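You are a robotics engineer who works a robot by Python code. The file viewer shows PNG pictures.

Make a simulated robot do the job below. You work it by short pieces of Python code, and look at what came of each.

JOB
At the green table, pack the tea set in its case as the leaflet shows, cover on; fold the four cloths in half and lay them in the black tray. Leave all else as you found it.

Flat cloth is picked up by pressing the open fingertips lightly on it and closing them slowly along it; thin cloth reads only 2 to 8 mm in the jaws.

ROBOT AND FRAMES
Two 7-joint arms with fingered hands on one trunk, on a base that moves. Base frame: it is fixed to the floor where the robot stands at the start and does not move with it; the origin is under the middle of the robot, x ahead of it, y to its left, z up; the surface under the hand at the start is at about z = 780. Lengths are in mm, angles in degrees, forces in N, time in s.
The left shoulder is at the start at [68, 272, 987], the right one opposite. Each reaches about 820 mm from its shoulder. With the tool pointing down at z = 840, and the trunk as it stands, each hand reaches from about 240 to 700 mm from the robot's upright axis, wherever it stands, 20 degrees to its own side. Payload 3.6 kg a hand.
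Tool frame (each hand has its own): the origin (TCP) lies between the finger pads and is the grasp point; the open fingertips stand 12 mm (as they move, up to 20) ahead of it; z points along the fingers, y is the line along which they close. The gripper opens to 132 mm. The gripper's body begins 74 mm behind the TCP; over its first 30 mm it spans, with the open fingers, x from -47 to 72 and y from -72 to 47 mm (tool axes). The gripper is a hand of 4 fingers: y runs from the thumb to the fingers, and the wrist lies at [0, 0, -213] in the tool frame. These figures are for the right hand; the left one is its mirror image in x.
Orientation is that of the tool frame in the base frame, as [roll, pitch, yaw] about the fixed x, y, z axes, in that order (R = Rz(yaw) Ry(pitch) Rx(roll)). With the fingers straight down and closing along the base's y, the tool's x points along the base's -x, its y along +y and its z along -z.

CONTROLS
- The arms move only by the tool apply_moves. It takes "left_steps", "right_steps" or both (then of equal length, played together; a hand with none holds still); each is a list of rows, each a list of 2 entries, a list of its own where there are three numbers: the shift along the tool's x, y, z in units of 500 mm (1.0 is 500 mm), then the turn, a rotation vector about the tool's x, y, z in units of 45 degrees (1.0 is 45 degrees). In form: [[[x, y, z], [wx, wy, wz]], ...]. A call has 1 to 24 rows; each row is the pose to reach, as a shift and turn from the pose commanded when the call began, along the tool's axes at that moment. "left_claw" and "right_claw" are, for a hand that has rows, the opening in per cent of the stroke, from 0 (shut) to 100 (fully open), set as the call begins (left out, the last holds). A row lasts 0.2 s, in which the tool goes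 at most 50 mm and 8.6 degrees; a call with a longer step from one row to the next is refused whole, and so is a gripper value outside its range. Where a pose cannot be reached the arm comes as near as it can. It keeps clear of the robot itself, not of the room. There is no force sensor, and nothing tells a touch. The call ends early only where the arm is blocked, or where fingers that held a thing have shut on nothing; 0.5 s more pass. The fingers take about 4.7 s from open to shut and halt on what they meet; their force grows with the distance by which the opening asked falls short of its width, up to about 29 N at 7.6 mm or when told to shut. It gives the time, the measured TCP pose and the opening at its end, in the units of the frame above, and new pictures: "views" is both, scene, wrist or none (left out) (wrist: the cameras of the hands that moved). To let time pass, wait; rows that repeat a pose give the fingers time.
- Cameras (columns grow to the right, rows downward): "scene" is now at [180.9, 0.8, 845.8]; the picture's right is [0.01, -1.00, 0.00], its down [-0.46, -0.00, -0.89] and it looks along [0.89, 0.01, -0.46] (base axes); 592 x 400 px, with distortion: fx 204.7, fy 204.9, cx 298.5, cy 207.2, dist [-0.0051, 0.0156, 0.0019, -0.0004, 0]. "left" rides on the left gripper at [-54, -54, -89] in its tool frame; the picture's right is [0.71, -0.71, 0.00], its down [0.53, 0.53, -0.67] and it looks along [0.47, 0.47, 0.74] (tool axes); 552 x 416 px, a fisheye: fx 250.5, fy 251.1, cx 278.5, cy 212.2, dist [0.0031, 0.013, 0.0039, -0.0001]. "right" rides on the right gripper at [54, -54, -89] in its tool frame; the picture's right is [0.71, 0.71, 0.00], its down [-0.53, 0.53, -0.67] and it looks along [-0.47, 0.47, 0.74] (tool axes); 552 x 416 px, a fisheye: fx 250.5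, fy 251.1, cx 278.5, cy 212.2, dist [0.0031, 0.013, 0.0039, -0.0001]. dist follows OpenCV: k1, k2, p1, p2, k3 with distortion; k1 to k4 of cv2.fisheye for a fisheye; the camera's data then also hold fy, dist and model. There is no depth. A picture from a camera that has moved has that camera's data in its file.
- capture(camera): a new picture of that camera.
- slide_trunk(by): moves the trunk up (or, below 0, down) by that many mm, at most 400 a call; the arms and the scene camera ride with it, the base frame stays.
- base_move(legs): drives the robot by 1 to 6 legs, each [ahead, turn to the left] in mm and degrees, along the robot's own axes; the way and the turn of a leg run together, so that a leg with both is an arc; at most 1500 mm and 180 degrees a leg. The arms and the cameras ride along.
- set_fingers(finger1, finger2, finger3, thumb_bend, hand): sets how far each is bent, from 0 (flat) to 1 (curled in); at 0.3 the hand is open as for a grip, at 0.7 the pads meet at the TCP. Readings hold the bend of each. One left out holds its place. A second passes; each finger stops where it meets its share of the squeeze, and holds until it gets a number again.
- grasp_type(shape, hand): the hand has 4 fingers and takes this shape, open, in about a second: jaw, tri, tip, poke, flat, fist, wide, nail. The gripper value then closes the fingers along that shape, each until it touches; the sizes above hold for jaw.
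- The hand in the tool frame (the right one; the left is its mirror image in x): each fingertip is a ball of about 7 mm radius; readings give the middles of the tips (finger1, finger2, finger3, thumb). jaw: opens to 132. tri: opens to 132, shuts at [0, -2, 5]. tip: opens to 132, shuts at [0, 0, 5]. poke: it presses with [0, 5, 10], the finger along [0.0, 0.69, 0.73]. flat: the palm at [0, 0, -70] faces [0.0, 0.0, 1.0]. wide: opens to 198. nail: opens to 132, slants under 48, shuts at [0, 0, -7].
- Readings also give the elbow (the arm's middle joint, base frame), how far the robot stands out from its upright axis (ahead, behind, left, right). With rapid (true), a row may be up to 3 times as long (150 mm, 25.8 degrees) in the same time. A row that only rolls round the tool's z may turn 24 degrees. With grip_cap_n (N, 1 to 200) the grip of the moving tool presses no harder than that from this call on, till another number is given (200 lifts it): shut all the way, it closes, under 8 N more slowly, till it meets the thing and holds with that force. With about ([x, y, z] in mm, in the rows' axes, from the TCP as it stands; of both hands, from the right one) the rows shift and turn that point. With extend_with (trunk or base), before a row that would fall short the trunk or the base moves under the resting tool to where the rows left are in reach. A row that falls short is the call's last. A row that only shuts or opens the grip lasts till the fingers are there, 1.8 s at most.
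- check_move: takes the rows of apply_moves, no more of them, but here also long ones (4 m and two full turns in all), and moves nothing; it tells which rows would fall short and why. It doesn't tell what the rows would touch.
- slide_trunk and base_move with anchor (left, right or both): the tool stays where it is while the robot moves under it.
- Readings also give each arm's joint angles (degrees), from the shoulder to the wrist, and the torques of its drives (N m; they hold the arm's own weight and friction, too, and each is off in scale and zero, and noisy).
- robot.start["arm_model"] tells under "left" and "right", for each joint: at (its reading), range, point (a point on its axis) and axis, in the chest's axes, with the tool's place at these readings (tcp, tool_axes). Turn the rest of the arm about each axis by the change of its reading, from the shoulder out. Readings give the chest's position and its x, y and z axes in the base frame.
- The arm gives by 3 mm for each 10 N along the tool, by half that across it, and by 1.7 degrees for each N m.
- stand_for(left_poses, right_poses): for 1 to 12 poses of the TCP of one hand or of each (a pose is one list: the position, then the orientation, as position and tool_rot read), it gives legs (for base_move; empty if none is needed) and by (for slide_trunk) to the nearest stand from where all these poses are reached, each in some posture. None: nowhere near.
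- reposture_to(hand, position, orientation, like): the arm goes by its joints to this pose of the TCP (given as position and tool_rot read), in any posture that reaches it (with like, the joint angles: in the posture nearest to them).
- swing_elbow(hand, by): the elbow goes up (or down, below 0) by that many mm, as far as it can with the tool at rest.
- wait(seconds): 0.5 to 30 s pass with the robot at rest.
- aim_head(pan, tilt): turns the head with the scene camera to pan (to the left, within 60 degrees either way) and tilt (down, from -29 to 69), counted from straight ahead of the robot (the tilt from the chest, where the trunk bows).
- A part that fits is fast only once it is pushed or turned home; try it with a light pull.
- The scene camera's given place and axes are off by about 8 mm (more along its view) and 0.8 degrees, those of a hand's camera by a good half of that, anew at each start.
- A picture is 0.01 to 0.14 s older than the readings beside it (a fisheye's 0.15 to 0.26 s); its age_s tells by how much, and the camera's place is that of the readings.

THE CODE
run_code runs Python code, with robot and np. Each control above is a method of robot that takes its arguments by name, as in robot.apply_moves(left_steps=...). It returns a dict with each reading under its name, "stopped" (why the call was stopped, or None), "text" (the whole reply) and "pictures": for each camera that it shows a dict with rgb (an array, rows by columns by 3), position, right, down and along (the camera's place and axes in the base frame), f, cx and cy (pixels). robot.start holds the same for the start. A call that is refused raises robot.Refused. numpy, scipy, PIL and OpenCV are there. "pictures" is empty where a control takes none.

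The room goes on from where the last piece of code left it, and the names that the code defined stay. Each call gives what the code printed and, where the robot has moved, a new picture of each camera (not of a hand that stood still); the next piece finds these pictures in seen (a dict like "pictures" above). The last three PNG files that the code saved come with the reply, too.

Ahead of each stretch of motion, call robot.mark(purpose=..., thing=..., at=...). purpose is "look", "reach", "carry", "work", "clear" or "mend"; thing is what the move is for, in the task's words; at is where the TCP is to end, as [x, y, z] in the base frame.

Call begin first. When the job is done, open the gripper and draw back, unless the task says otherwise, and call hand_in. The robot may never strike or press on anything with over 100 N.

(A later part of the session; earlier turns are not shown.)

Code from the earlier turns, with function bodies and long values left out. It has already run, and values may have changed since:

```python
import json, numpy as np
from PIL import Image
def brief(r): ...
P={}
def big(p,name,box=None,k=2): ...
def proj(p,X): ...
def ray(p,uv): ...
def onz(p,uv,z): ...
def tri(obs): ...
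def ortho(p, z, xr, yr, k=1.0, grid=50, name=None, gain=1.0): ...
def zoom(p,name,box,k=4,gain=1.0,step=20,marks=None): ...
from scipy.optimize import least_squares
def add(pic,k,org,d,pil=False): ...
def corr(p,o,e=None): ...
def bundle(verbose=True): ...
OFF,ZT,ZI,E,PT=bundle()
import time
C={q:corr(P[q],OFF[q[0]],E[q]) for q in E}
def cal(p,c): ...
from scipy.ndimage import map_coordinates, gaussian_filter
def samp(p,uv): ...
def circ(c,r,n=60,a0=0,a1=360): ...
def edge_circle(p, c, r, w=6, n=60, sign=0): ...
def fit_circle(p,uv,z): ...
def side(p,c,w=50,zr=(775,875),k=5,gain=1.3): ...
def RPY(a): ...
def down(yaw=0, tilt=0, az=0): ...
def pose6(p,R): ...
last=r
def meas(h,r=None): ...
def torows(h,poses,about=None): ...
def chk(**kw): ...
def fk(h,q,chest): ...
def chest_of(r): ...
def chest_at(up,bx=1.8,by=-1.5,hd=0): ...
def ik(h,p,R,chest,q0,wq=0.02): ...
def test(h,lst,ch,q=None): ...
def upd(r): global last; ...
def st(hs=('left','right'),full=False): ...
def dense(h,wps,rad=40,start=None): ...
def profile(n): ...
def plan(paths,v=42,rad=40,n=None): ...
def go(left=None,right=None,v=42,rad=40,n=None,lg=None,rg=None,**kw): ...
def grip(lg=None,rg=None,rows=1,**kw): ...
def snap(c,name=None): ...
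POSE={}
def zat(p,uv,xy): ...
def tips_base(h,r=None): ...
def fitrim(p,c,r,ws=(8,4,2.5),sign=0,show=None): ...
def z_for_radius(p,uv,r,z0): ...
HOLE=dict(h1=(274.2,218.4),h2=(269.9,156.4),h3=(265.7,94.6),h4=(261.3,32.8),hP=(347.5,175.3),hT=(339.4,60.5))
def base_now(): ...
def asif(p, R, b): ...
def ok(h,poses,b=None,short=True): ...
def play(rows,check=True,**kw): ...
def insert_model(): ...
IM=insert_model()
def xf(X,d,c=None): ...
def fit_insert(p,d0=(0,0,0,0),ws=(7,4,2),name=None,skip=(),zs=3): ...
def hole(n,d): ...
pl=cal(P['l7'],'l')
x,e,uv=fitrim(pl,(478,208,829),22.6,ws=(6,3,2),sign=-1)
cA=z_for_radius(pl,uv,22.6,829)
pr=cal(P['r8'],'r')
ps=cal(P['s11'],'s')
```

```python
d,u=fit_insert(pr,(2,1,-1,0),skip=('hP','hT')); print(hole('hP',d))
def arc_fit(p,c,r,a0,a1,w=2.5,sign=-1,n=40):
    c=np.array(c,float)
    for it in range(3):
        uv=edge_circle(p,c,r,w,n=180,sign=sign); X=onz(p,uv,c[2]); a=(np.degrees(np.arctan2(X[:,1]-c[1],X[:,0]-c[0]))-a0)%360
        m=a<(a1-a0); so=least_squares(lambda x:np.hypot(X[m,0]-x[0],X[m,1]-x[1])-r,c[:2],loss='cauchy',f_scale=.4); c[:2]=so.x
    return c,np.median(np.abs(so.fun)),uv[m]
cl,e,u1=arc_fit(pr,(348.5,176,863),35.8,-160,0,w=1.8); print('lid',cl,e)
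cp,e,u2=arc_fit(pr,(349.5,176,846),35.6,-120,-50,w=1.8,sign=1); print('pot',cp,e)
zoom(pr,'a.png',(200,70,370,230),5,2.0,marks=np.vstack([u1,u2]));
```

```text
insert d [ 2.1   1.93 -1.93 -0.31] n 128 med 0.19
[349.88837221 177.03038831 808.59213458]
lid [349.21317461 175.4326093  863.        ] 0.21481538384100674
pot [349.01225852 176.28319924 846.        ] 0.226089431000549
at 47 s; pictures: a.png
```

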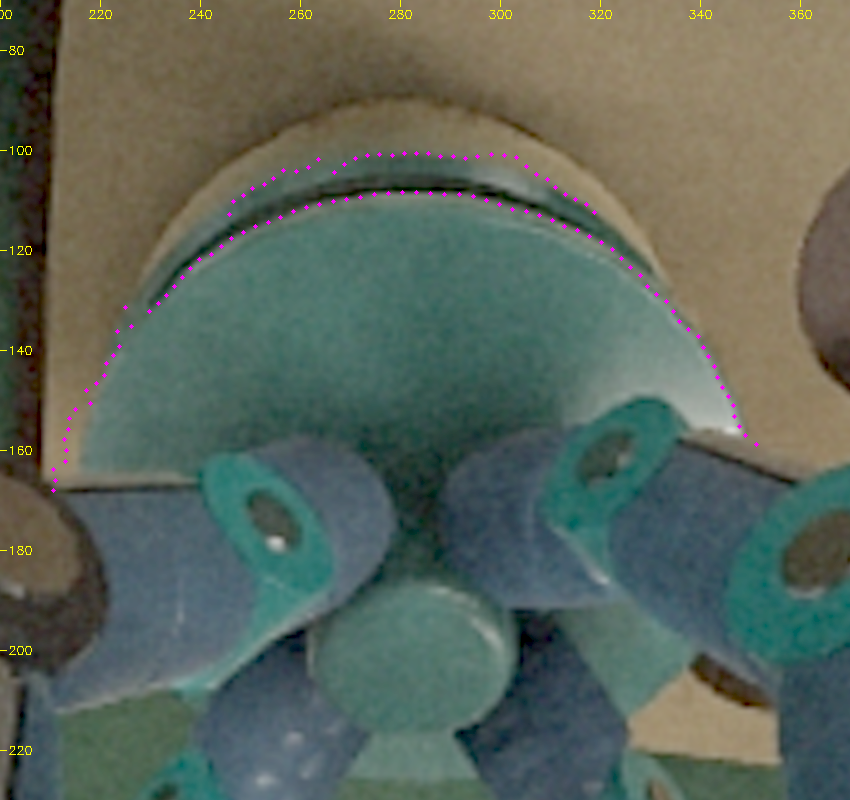

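```python
robot.mark(purpose="carry",thing="pot lid",at=[347.9,177.3,868.5])
go(right=[([347.9,177.3,868.5],down(50))],v=6)
st(('right',),True)
ps=snap('scene','s12')
Image.fromarray(side(ps,(347.5,175.3),w=50,zr=(800,915),k=6)).save('a.png')
```

```text
right [348.0, 177.1, 869.2] [-180.0, 0.3, -129.9] gap 14.2 q [101.0, 5.0, -74.0, 76.0, 92.0, -89.0, -39.0] elbow [374.0, -112.0, 1088.0]
   tips [[13.1, 0.4, 4.9], [0.0, 12.6, 4.5], [-13.7, 0.3, 4.7], [0.1, -13.0, 5.4]] bend [0.67, 0.66, 0.66, 0.65] tau [11.77, 4.91, 6.02, 0.23, 0.01, 0.11, 0.09]
t 48.2 base [0.0, -8.4, 9.9] chest [16.6, -6.3, 1056.0] out [520.0, 260.0, 580.0, 350.0]
at 48 s; pictures: scene, right, a.png
```

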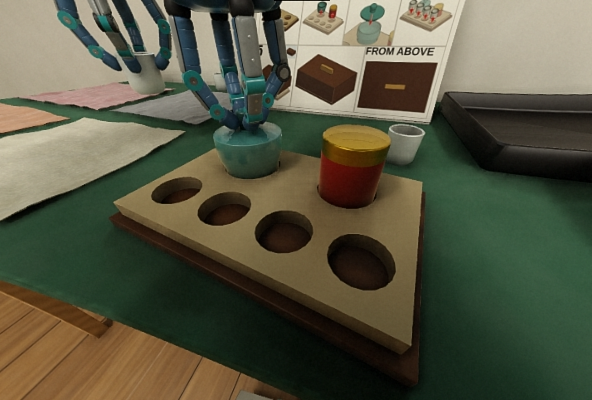

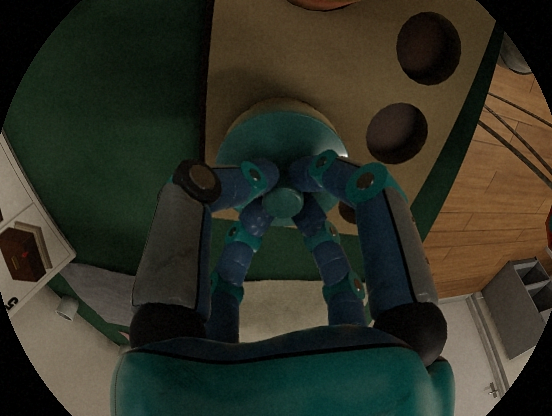

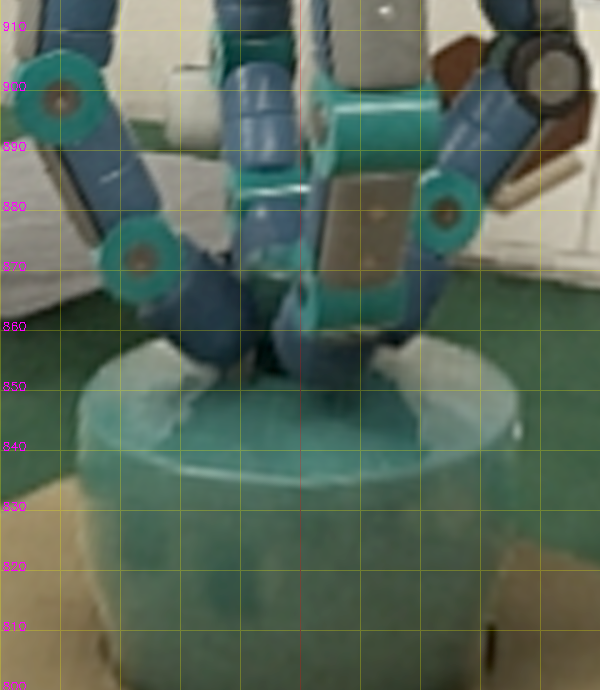

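```python
robot.mark(purpose="clear",thing="pot lid",at=[348,177,869])
grip(rg=36); st(('right',))
def finger_pts(rt):
    # polyline of one finger (radius, z in tool) for tip radius rt
    k1=np.array([rt+np.interp(rt,[13,30,73],[16,14,3]),5-np.interp(rt,[13,30,73],[8,12,18])])
    k2=np.array([np.interp(rt,[13,30,73],[43,53,66]),np.interp(rt,[13,30,73],[-30,-33,-40])])
    pl_=np.array([[rt,5],k1,k2,[35,-74]])
    return np.vstack([pl_[i]+(pl_[i+1]-pl_[i])*np.linspace(0,1,4)[:,None] for i in range(3)])
def hand_pts(p,R,rt):
    F=finger_pts(rt); return p+R.apply(np.vstack([np.c_[F[:,0]*np.cos(a),F[:,0]*np.sin(a),F[:,1]] for a in np.radians([0,90,180,270])]))
def clear(p,R,rt,obs,floor=ZI):
    X=hand_pts(np.array(p,float),R,rt); out=[(X[:,2].min()-floor-7)]
    for (x,y,r_,top) in obs:
        dr=np.hypot(X[:,0]-x,X[:,1]-y)-r_; dz=X[:,2]-top
        out.append((np.where(dz>0,np.hypot(np.maximum(dr,0),dz),dr)-9).min())
    return np.round(out,1)
POT=(*HOLE['hP'],36,851); TIN=(*HOLE['hT'],28,866); CUP=lambda n:(*HOLE[n],23,841)
for yaw in range(-60,-14,5): print('h2',yaw,clear((*HOLE['h2'],835.5),down(yaw),35,[POT,TIN]))
for yaw in range(20,56,5): print('h3',yaw,clear((*HOLE['h3'],835.5),down(yaw),35,[POT,TIN,CUP('h2')]))
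```

```text
right [347.5, 177.9, 868.9] [179.9, 0.3, -129.9] gap 35.1 q [101.0, 4.0, -74.0, 76.0, 92.0, -89.0, -39.0] elbow [374.0, -112.0, 1088.0]
t 49.7 base [0.0, -8.4, 9.9] chest [16.7, -6.3, 1055.9] out [520.0, 260.0, 580.0, 350.0]
h2 -60 [13.  -8.4 27.6]
h2 -55 [13.  -6.9 27.1]
h2 -50 [13.  -3.4 27.3]
h2 -45 [13.   0.4 28.3]
h2 -40 [13.   4.5 30. ]
h2 -35 [13.   8.7 32.4]
h2 -30 [13.  10.7 35.3]
h2 -25 [13.   6.5 38.7]
h2 -20 [13.   2.3 42.5]
h2 -15 [13.  -1.7 46.6]
h3 20 [13.  27.1 20.5 -4.8]
h3 25 [13.  24.4 16.1 -1.1]
h3 30 [13.  22.2 11.5  2.9]
h3 35 [13.  20.6  7.1  7. ]
h3 40 [13.  19.6  2.9 11. ]
h3 45 [13.  19.3 -0.9  8.9]
h3 50 [13.  19.7 -3.8  4.8]
h3 55 [13.  20.8 -5.8  0.7]
at 50 s; pictures: scene, right
```

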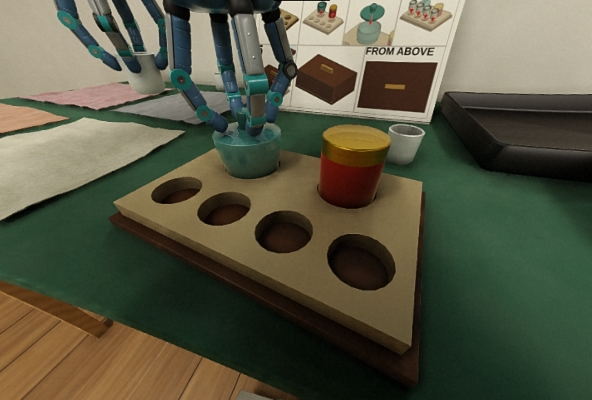

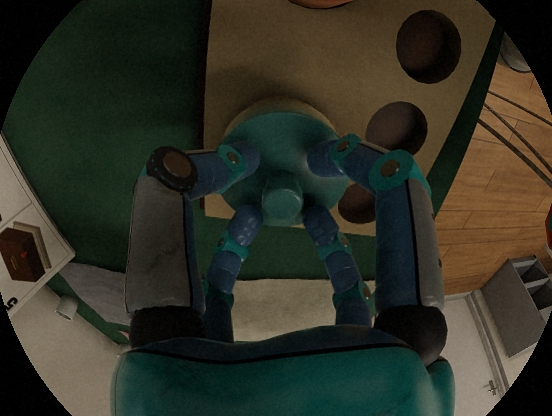

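```python
robot.mark(purpose="carry",thing="cup",at=[270,156.4,862])
go(left=[([370,340,900],down(-44)),([285,230,895],down(-34)),([270,156.4,888],down(-31)),([270,156.4,862],down(-31))],right=[([348,177,910],down(50)),([475,25,905],down(36)),([487,11,872],down(35))],rg=70,rad=25)
st()
for c,n in (('left','l9'),('right','r9'),('scene','s13')): P[n]=robot.capture(camera=c)['pictures'][c]; POSE[n]=last
pl=cal(P['l9'],'l');pr=cal(P['r9'],'r'); ps=cal(P['s13'],'s')
x,e,uv=fitrim(pr,(487,11,829),22.6,ws=(6,3,2),sign=-1); cB=z_for_radius(pr,uv,22.6,829); print('cupB',x,e,cB)
d,u=fit_insert(pl,skip=('hP','hT')); x,e,uv=fitrim(pl,(270,156,868),22.6,ws=(4,2,1.5),sign=-1); print('L: hole',hole('h2',d),'cup',z_for_radius(pl,uv,22.6,868),x,e)
a=zoom(pl,None,(140,0,500,300),2.3,1.8,marks=np.vstack([u,uv]))
Image.fromarray(np.hstack([a[:690],side(ps,HOLE['h2'],w=50,zr=(780,895),k=6)[:690]])).save('a.png')
```

```text
left [270.2, 155.7, 861.5] [179.8, -0.1, 148.9] gap 37.2 q [85.0, 46.0, -70.0, 135.0, -89.0, 91.0, -25.0] elbow [271.0, 444.0, 1074.0]
right [486.9, 9.9, 871.9] [180.0, -0.4, -145.2] gap 69.3 q [91.0, 33.0, -73.0, 87.0, 92.0, -90.0, -43.0] elbow [417.0, -270.0, 1086.0]
t 52.0 base [0.0, -8.4, 9.9] chest [16.7, -6.5, 1056.4] out [550.0, 260.0, 460.0, 390.0]
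cupB [486.71386492  11.61274634  22.9355055 ] 0.04358354259246866 [486.55784954  10.50706766 830.92698013]
insert d [ 3.15  0.13 -2.29  0.05] n 103 med 0.15
L: hole [273.02375855 156.4925539  808.23390521] cup [271.04873856 157.2109721  868.16464299] [271.00659229 157.3572272   22.64522021] 0.11290691643178086
at 52 s; pictures: scene, right, left, a.png
```

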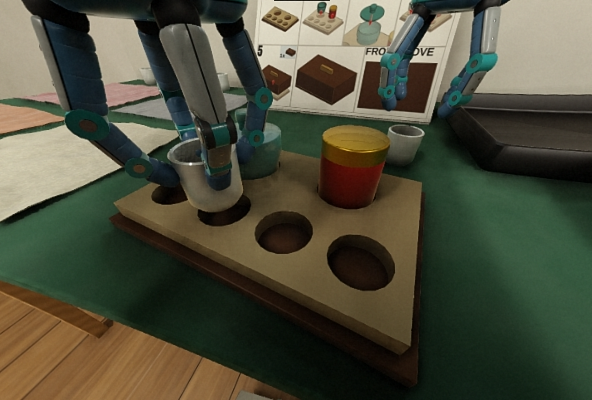

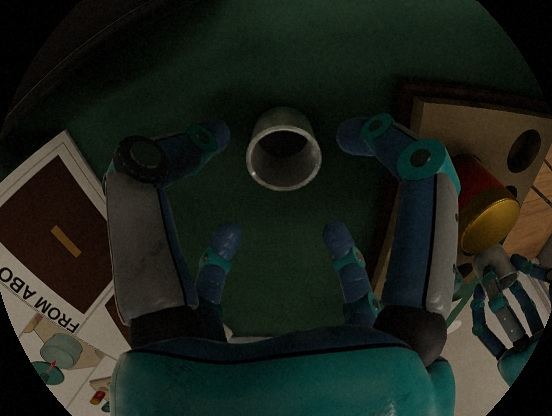

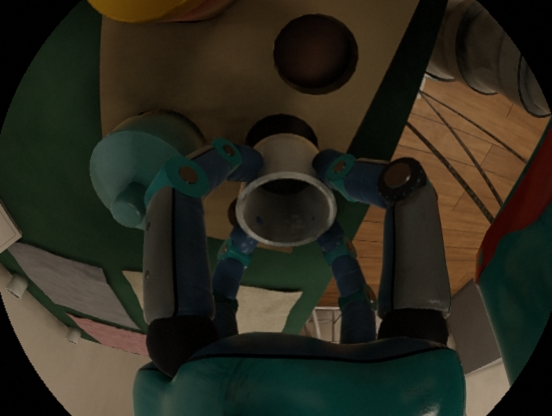

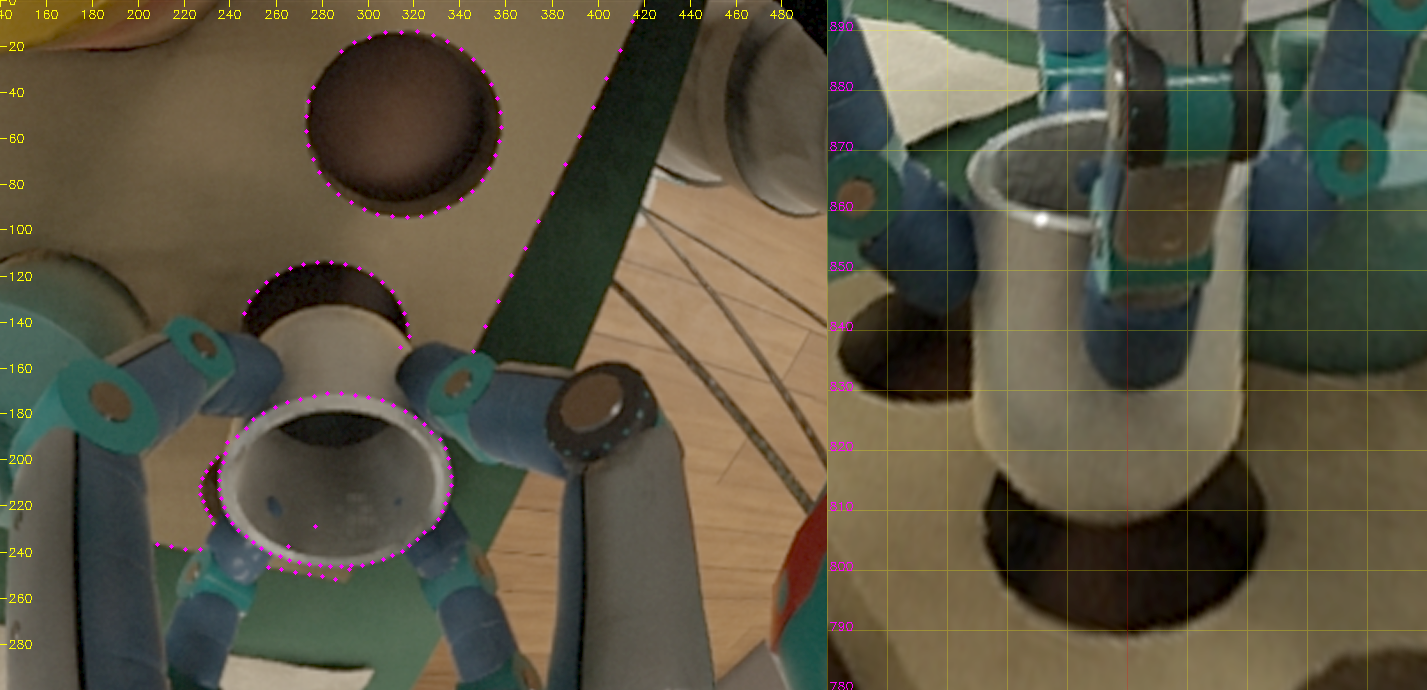

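```python
robot.mark(purpose="carry",thing="cup",at=[272.6,154.5,832.5])
go(left=[([272.6,154.5,855],down(-31)),([272.6,154.5,832.5],down(-31))],right=[([486.6,11.7,860],down(35)),([486.6,11.7,824],down(35))],v=14,rad=4,rg=62)
st()
ps=snap('scene','s14')
Image.fromarray(side(ps,HOLE['h2'],w=50,zr=(780,895),k=6)).save('a.png')
```

```text
left [272.8, 155.0, 833.6] [-179.9, 0.1, 149.2] gap 37.3 q [82.0, 44.0, -73.0, 134.0, -95.0, 89.0, -25.0] elbow [270.0, 445.0, 1054.0]
right [486.0, 12.3, 824.5] [-179.8, 0.1, -145.2] gap 62.5 q [87.0, 32.0, -75.0, 87.0, 88.0, -86.0, -42.0] elbow [417.0, -269.0, 1059.0]
t 53.7 base [0.0, -8.4, 9.9] chest [16.6, -6.4, 1056.5] out [540.0, 260.0, 460.0, 390.0]
at 54 s; pictures: scene, right, left, a.png
```

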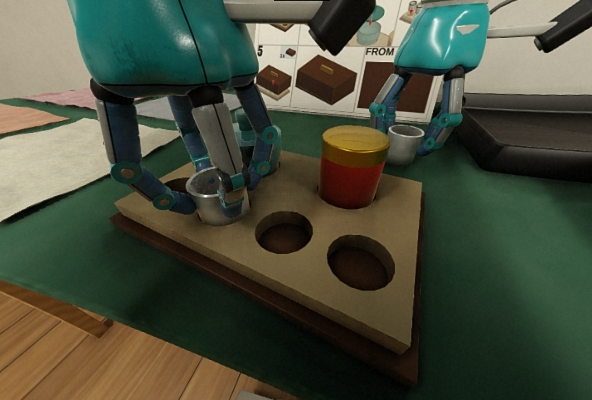

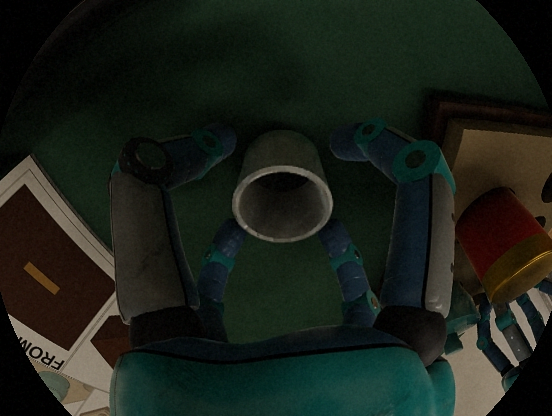

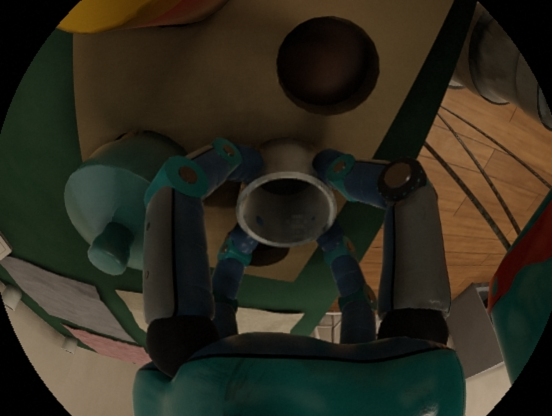

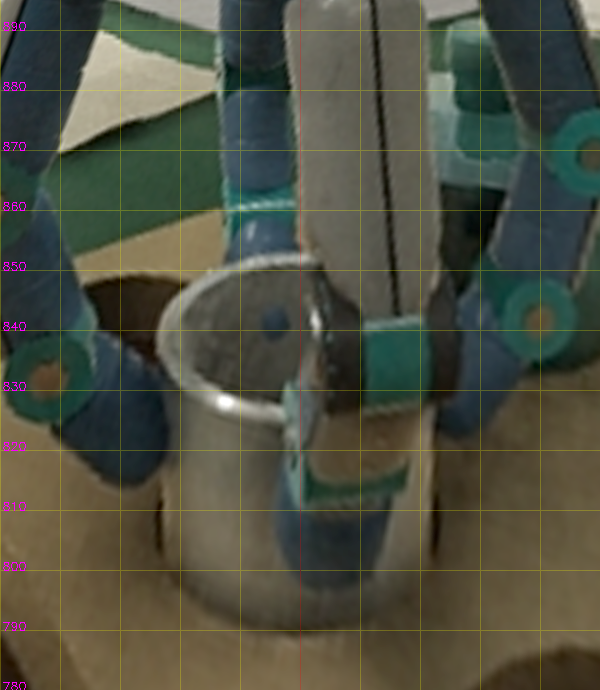

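```python
st()
robot.mark(purpose="reach",thing="cup",at=[486,12,824.5])
grip(lg=54,rg=0,grip_cap_n=20); st(full=True)
assert 33<last['right_finger_gap']<46 and last['left_finger_gap']>50
robot.mark(purpose="carry",thing="cup",at=[267,95,862])
go(left=[([272.6,155,895],down(-31)),([350,380,930],down(-31))],right=[([486,12,895],down(35)),([400,-10,925],down(35))],rad=25)
go(right=[([290,40,922],down(35)),([267,95,895],down(35)),([267,95,862],down(35))],rad=20)
st()
for c,n in (('right','r10'),('scene','s15')): P[n]=robot.capture(camera=c)['pictures'][c]; POSE[n]=last
pr=cal(P['r10'],'r'); ps=cal(P['s15'],'s')
d,u=fit_insert(pr,(3,1,-2,0),skip=('hP','hT','h2')); x,e,uv=fitrim(pr,(267,95,868),22.6,ws=(4,2,1.5),sign=-1); print('R: hole',hole('h3',d),'cup',z_for_radius(pr,uv,22.6,868),x,e)
a=zoom(pr,None,(140,0,500,300),2.3,1.8,marks=np.vstack([u,uv]))
Image.fromarray(np.hstack([a[:690],side(ps,HOLE['h3'],w=50,zr=(780,895),k=6)[:690]])).save('a.png')
```

```text
left [272.8, 155.0, 833.6] [-179.9, 0.1, 149.2] gap 37.3 q [82.0, 44.0, -73.0, 134.0, -95.0, 89.0, -25.0] elbow [270.0, 445.0, 1054.0]
right [486.0, 12.3, 824.5] [-179.8, 0.1, -145.2] gap 62.5 q [87.0, 32.0, -75.0, 87.0, 88.0, -86.0, -42.0] elbow [417.0, -269.0, 1059.0]
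t 53.7 base [0.0, -8.4, 9.9] chest [16.6, -6.4, 1056.5] out [540.0, 260.0, 460.0, 390.0]
left [272.7, 154.7, 832.7] [-179.9, 0.0, 149.1] gap 53.4 q [82.0, 44.0, -73.0, 134.0, -95.0, 89.0, -25.0] elbow [270.0, 445.0, 1054.0]
   tips [[-32.6, 0.1, 4.7], [-0.4, 34.0, 4.9], [33.6, -0.4, 6.4], [-0.2, -34.2, 4.5]] bend [0.54, 0.54, 0.53, 0.54] tau [11.96, 3.45, 5.0, 0.71, 0.05, -0.02, 0.04]
right [487.0, 11.9, 824.0] [-179.8, 0.1, -145.3] gap 39.5 q [87.0, 32.0, -75.0, 87.0, 88.0, -86.0, -43.0] elbow [417.0, -268.0, 1059.0]
   tips [[25.5, -0.3, 3.5], [0.0, 26.8, 4.7], [-26.5, 0.6, 4.7], [-1.2, -25.5, 5.4]] bend [0.59, 0.58, 0.58, 0.58] tau [14.08, 3.96, 6.33, 0.33, 0.05, 0.01, 0.06]
t 55.2 base [0.0, -8.4, 9.9] chest [16.8, -6.4, 1056.4] out [540.0, 260.0, 460.0, 390.0]
left [349.9, 380.4, 930.0] [-179.9, 0.1, 149.1] gap 53.4 q [78.0, 81.0, -59.0, 117.0, -78.0, 94.0, -76.0] elbow [124.0, 561.0, 1118.0]
right [266.3, 95.9, 862.8] [179.5, 0.0, -145.1] gap 39.4 q [99.0, 15.0, -75.0, 108.0, 92.0, -86.0, -2.0] elbow [398.0, -163.0, 1094.0]
t 59.2 base [0.0, -8.4, 9.9] chest [16.8, -6.5, 1055.1] out [460.0, 260.0, 610.0, 350.0]
insert d [ 1.83  1.91 -8.66 -0.26] n 139 med 0.36
R: hole [267.40783464  96.71575722 801.86200401] cup [265.99600232  93.50721675 870.9519164 ] [266.38294037  96.17782161  23.43618376] 0.11777326815876066
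at 59 s; pictures: scene, right, left, a.png
```

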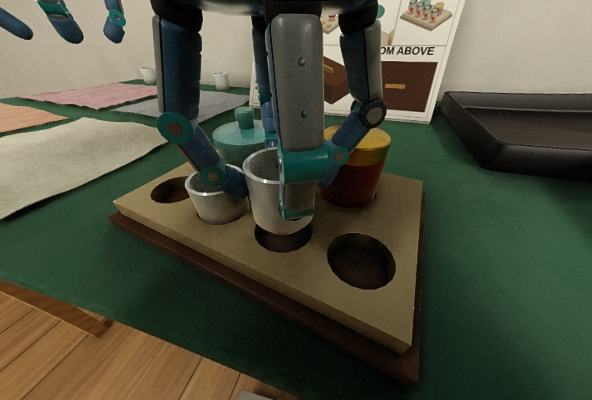

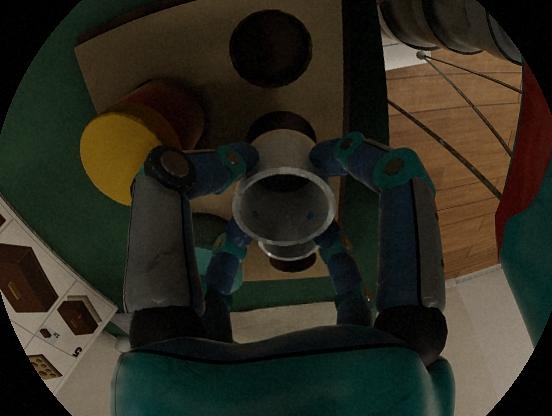

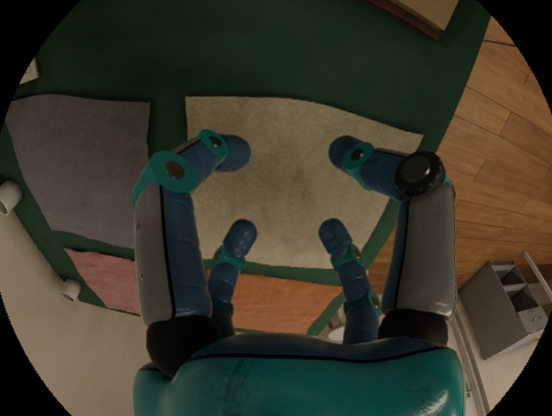

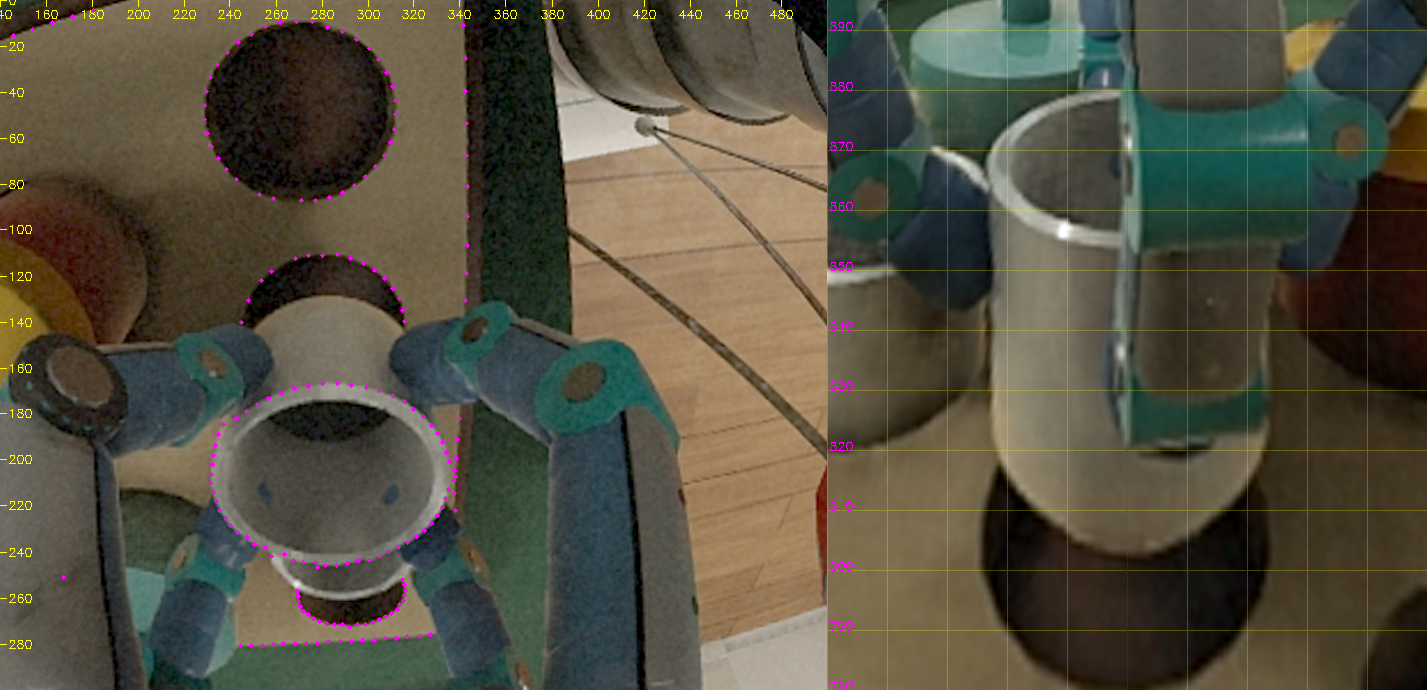

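```python
def settled(c,name=None):
    # a picture whose age does not matter: robot at rest
    time.sleep(0.5)
    return snap(c,name)
pr=settled('right','r10'); ps=snap('scene','s15')
d,u=fit_insert(pr,(3,1,-2,0),skip=('hP','hT','h2')); x,e,uv=fitrim(pr,(267,95,868),22.8,ws=(4,2,1.5),sign=-1); print('R: hole',hole('h3',d),'cup',z_for_radius(pr,uv,22.9,868),x,e, pr['position'])
a=zoom(pr,None,(140,0,500,300),2.3,1.8,marks=np.vstack([u,uv]))
Image.fromarray(np.hstack([a[:690],side(ps,HOLE['h3'],w=50,zr=(780,895),k=6)[:690]])).save('a.png')
print(robot.capture(camera='scene')['text'][:700])
```

```text
insert d [ 1.86  1.88 -8.65 -0.26] n 139 med 0.38
R: hole [267.43110402  96.68887471 801.87178964] cup [266.11783235  94.51377661 869.8439244 ] [266.35922868  96.18202274  23.42200905] 0.1062408083512878 [255.54907153  21.34498045 950.73499037]
taken
at 59 s; pictures: a.png
```

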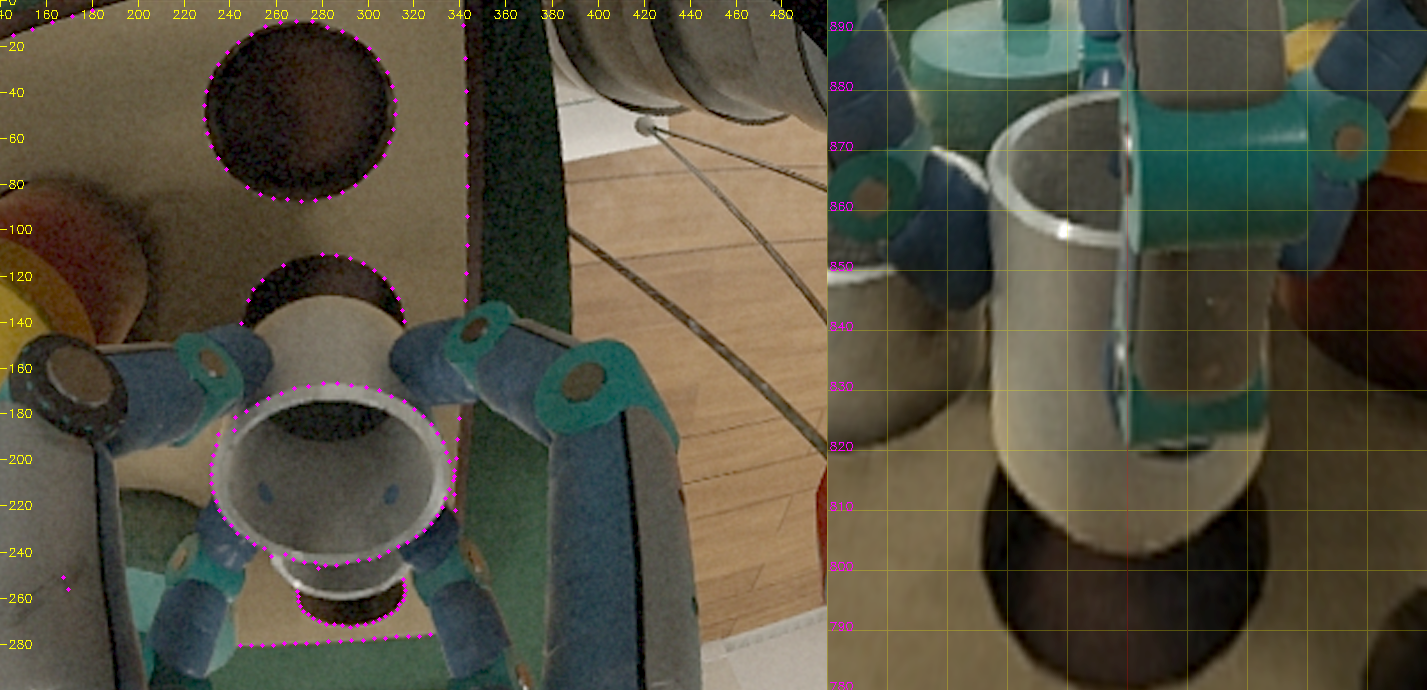

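```python
def fit_cam(p,ws=(7,4,2),skip=(),prior=(4,4,3,.5,.5,.5),e0=None):
    # corrects the camera's pose so that the insert lies where the model has it
    X0,N0,tag=IM; m=~np.isin(tag,list(skip)); X0,N0,tag=X0[m],N0[m],tag[m]; e=np.zeros(6) if e0 is None else np.array(e0,float); H,W=p['rgb'].shape[:2]
    for w in ws:
        q=corr(p,np.zeros(6),e); o=np.arange(-w-1,w+1.01,0.1)
        uv=np.nan_to_num(proj(q,X0[:,None]+o[None,:,None]*N0[:,None]),nan=-9); I=samp(p,uv)
        g=np.gradient(gaussian_filter(I[...,0]+I[...,1],(0,4)),axis=1); j=g[:,10:-10].argmax(1)+10; ii=np.arange(len(X0))
        u=uv[ii,j]; col=I[ii,np.minimum(j+15,len(o)-1)]
        good=(u[:,0]>3)&(u[:,0]<W-4)&(u[:,1]>3)&(u[:,1]<H-4)&(col[:,0]>col[:,2]*1.35)&(col[:,1]>col[:,0]*0.72)&(col[:,0]>col[:,1]*0.98)&(g[ii,j]>0.3)
        f=lambda x:np.r_[((onz(corr(p,np.zeros(6),x),u[good],ZI)-X0[good])*N0[good]).sum(1),0.5*x/np.array(prior)]
        so=least_squares(f,e,loss='cauchy',f_scale=0.4); e=so.x
    res=so.fun[:-6]
    print('cam e',np.round(e,2),'n',good.sum(),{t:(int((tag[good]==t).sum()),round(float(np.median(np.abs(res[tag[good]==t]))),2)) for t in sorted(set(tag[good]))})
    return corr(p,np.zeros(6),e),u[good]
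for sk in [('hP','hT','h2'),('hP','hT','h2','h1','e3')]:
    q,u=fit_cam(pr,skip=sk,e0=(-2,-2,2,0,0,0))
    x,e,uv=fitrim(q,(265,94,871),22.8,ws=(4,2,1.5),sign=-1); print('cup',z_for_radius(q,uv,22.9,871),x,'hole',HOLE['h3'])
zoom(pr,'a.png',(60,0,420,300),3.5,1.8,marks=proj(q,IM[0]));
```

```text
cam e [-1.01 -1.08  9.93 -0.36  0.18  0.24] n 141 {np.str_('e0'): (10, 0.25), np.str_('e1'): (15, 0.21), np.str_('e2'): (16, 0.17), np.str_('e3'): (18, 0.41), np.str_('h1'): (26, 0.3), np.str_('h3'): (17, 0.32), np.str_('h4'): (39, 0.21)}
cup [264.15554899  99.43447493 869.00937816] [263.94153344  97.70639393  22.40262837] hole (265.7, 94.6)
cam e [-0.46 -1.34 10.13 -0.26  0.38  0.16] n 98 {np.str_('e0'): (10, 0.1), np.str_('e1'): (15, 0.14), np.str_('e2'): (16, 0.2), np.str_('h3'): (18, 0.14), np.str_('h4'): (39, 0.26)}
cup [264.43793788 100.288111   867.74847521] [264.12040534  97.49321067  22.10039213] hole (265.7, 94.6)
at 59 s; pictures: a.png
```

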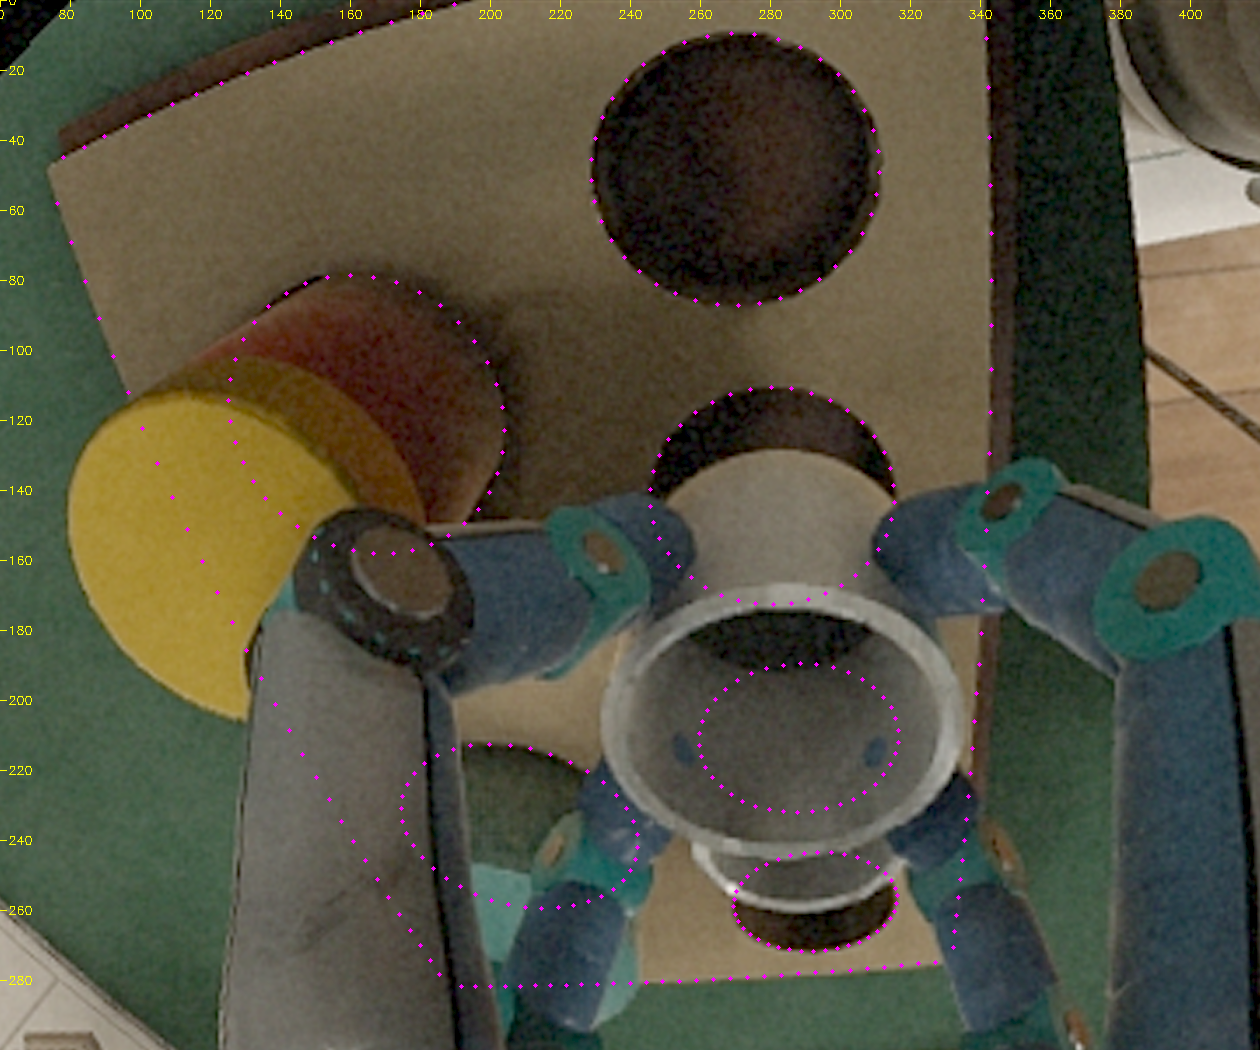

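```python
q2,u=fit_cam(ps,skip=('hP','hT','h2'))
print(q2['position'],ps['position'])
mk=[proj(q2,circ((265.7,94.6,z),r_,40)) for z,r_ in ((868.5,22.9),(823,19))]
a=zoom(ps,None,(200,120,400,300),4.2,1.6,marks=np.vstack(mk+[proj(q2,tips_base('right')),proj(q2,IM[0])]))
ps13=cal(P['s13'],'s'); q3,u=fit_cam(ps13,skip=('hP','hT','h1'))
b=zoom(ps13,None,(140,110,340,290),4.2,1.6,marks=np.vstack([proj(q3,circ((267.8,157.5,z),r_,40)) for z,r_ in ((870.3,22.9),(825,19))]+[proj(q3,tips_base('left',POSE['s13']))]))
Image.fromarray(np.hstack([a,b])).save('a.png')
print(last['text'])
print({k:v for k,v in P['r10'].items() if k!='rgb'})
```

```text
cam e [ 0.54  0.73  0.81 -0.28  0.22 -0.11] n 177 {np.str_('e0'): (5, 0.76), np.str_('e1'): (30, 0.11), np.str_('e2'): (30, 0.21), np.str_('e3'): (16, 0.45), np.str_('h1'): (27, 0.15), np.str_('h3'): (29, 0.43), np.str_('h4'): (40, 0.3)}
[164.87581781  40.69351861 932.48858885] [164.33666372  39.96015758 931.68034487]
cam e [ 0.6   0.95  0.4  -0.34  0.12 -0.14] n 192 {np.str_('e0'): (10, 0.35), np.str_('e1'): (30, 0.21), np.str_('e2'): (30, 0.22), np.str_('e3'): (9, 0.28), np.str_('h2'): (33, 0.23), np.str_('h3'): (40, 0.2), np.str_('h4'): (40, 0.24)}
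clock: 59.2
left_position: [349.9, 380.4, 930.0]
left_tool_rot: [-179.9, 0.1, 149.1]
left_finger_gap: 53.4
left_shape: jaw
left_bend: [0.54, 0.54, 0.53, 0.54]
left_fingertips: [[-32.6, 0.1, 4.7], [-0.4, 34.0, 4.9], [33.6, -0.4, 6.4], [-0.2, -34.2, 4.5]]
left_joint angles: [77.6, 80.9, -58.6, 116.6, -78.5, 94.2, -76.5]
left_joint torques: [10.02, 4.86, 5.43, -0.76, 0.05, 0.0, 0.07]
left_elbow: [124.0, 561.1, 1117.9]
right_position: [266.3, 95.9, 862.8]
right_tool_rot: [179.5, 0.0, -145.1]
right_finger_gap: 39.4
right_shape: jaw
right_bend: [0.59, 0.58, 0.59, 0.58]
right_fingertips: [[25.5, -0.3, 3.5], [1.3, 26.0, 4.5], [-26.5, 0.6, 4.7], [-1.2, -25.5, 5.4]]
right_joint angles: [98.8, 14.7, -75.2, 108.1, 92.5, -86.1, -2.1]
right_joint torques: [10.93, 3.84, 6.13, -0.39, 0.0, 0.08, 0.05]
right_elbow: [398.0, -163.1, 1094.1]
right joints allow a turn about the tool's z of: [170.0, -170.0]
trunk travel left (down, up): [-333.0, 343.0]
robot x, y, heading: [0.0, -8.4, 9.9]
stands out: [460.0, 260.0, 610.0, 350.0]
chest position: [16.8, -6.5, 1055.1]
chest axes: [[0.9823, 0.1719, -0.0742], [-0.1724, 0.985, 0.0001], [0.0731, 0.0127, 0.9972]]
head pan, tilt: [12.0, 39.9]
{'position': array([252.3,  21.3, 951.4]), 'right': array([-0.9847,  0.1739,  0.0048]), 'down': array([0.1317, 0.7273, 0.6735]), 'along': array([ 0.1136,  0.6639, -0.7391]), 'f': 250.5, 'cx': 278.5, 'cy': 212.2, 'fy': 251.1, 'dist': array([ 0.0031,  0.013 ,  0.0039, -0.0001]), 'model': 'fisheye', 'age_s': 0.233}
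at 59 s; pictures: a.png
```

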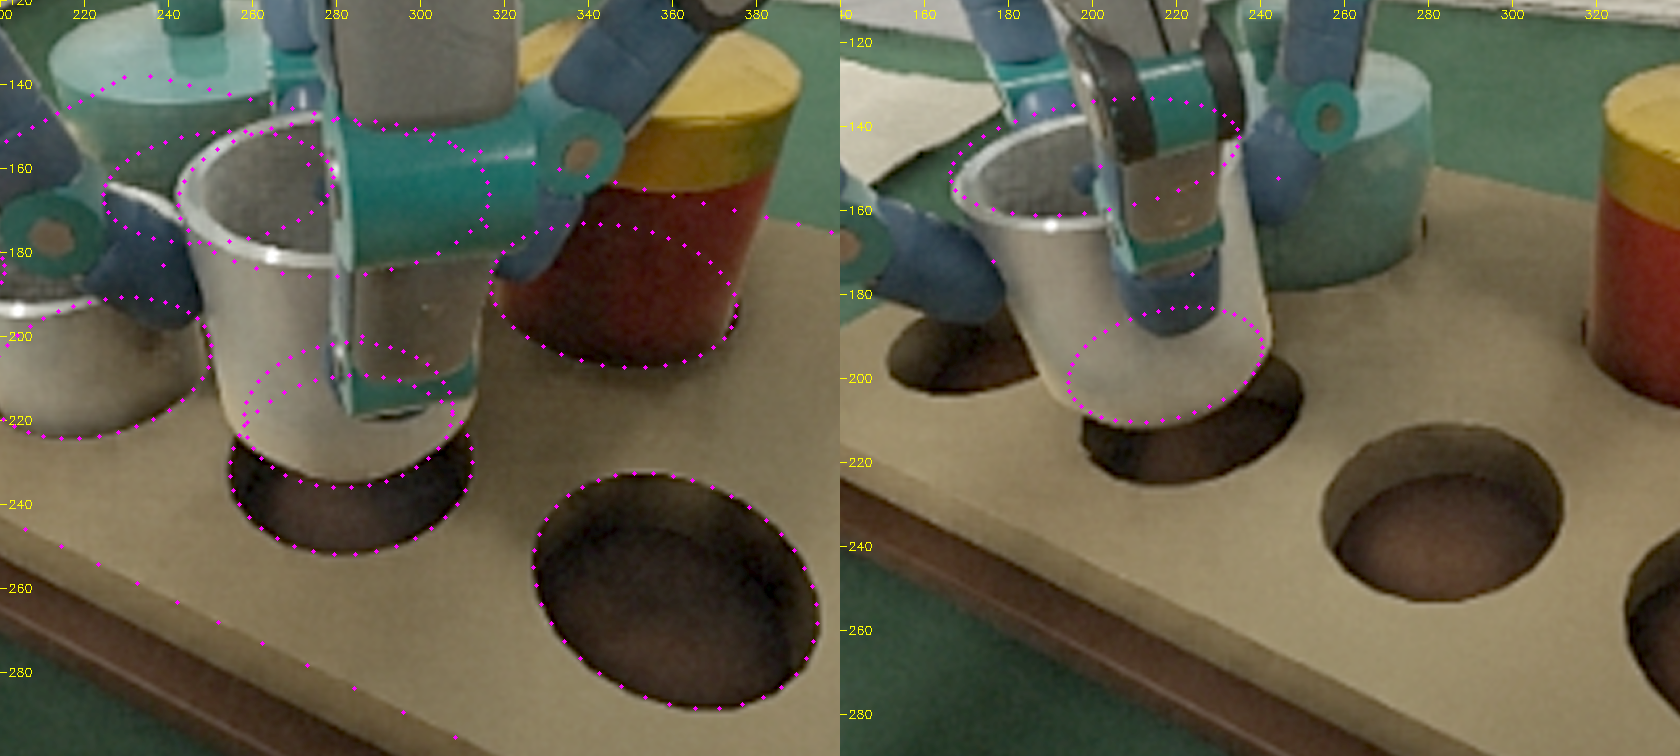

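```python
robot.mark(purpose="carry",thing="cup",at=[267.2,96.8,834])
go(right=[([267.2,96.8,855],down(35)),([267.2,96.8,834],down(35))],v=10,rad=4)
st(('right',))
ps=snap('scene','s16')
Image.fromarray(side(ps,HOLE['h3'],w=50,zr=(770,885),k=6)).save('a.png')
```

```text
right [267.6, 97.0, 834.4] [-180.0, -0.1, -145.1] gap 39.4 q [97.0, 13.0, -78.0, 107.0, 89.0, -84.0, -2.0] elbow [397.0, -160.0, 1077.0]
t 60.6 base [0.0, -8.4, 9.9] chest [16.7, -6.3, 1055.1] out [460.0, 260.0, 610.0, 350.0]
at 61 s; pictures: scene, right, a.png
```

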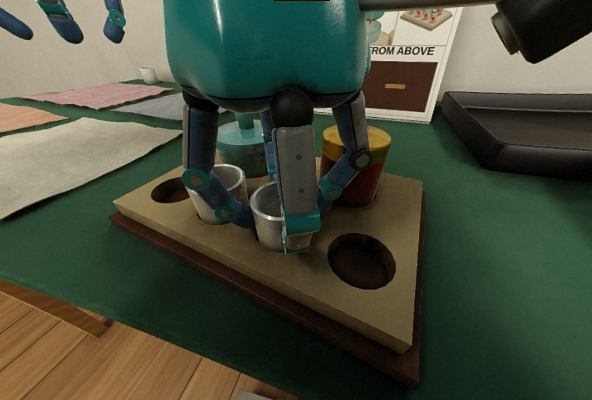

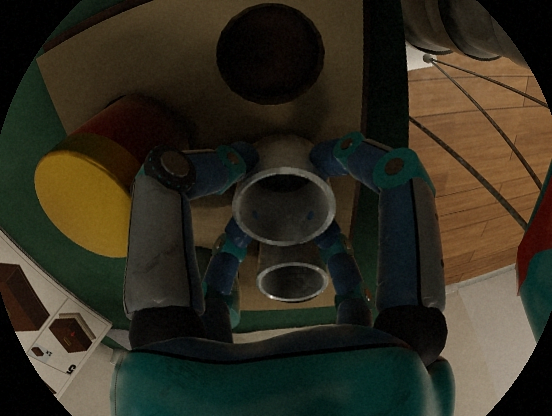

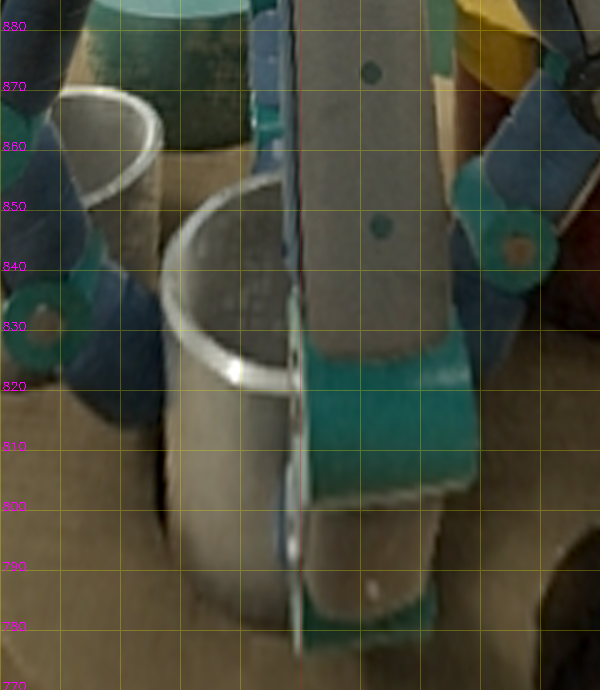

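```python
robot.mark(purpose="clear",thing="cup",at=[420,-130,950])
grip(rg=53)
go(right=[([267.4,97,900],down(35)),([330,20,945],down(30)),([420,-130,950],down(20))],rad=30,hold=0)
st()
def fwd(b,legs):
    x,y,h=b; out=[]
    for d,a in legs:
        ar=np.radians(a); ch=d if abs(a)<1e-6 else d*2*np.sin(ar/2)/ar
        x+=ch*np.cos(np.radians(h+a/2)); y+=ch*np.sin(np.radians(h+a/2)); h+=a; out.append((x,y,h))
    return np.array(out)
def edge_d(x,y): return (108.4-x)*np.cos(np.radians(5))+(921.8-y)*np.sin(np.radians(5))
for b in fwd(base_now(),[[-120,45],[150,40],[380,0],[130,-55]]): print(np.round(b),round(edge_d(*b[:2])))
P['s17']=robot.capture(camera='scene')['pictures']['scene']
big(P['s17'],'a.png',(90,90,450,390),4)
```

```text
left [349.9, 380.4, 930.0] [-179.9, 0.1, 149.1] gap 53.4 q [78.0, 81.0, -59.0, 117.0, -78.0, 94.0, -76.0] elbow [124.0, 561.0, 1118.0]
right [420.3, -130.3, 950.8] [179.9, 0.2, -159.8] gap 53.2 q [90.0, 62.0, -63.0, 119.0, 104.0, -96.0, -23.0] elbow [377.0, -415.0, 1128.0]
t 64.1 base [0.0, -8.4, 9.9] chest [16.7, -6.5, 1055.2] out [460.0, 260.0, 610.0, 530.0]
[-99. -71.  55.] 293
[-60.  71.  95.] 242
[-93. 449.  95.] 242
[-45. 565.  40.] 184
at 64 s; pictures: scene, right, a.png
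```

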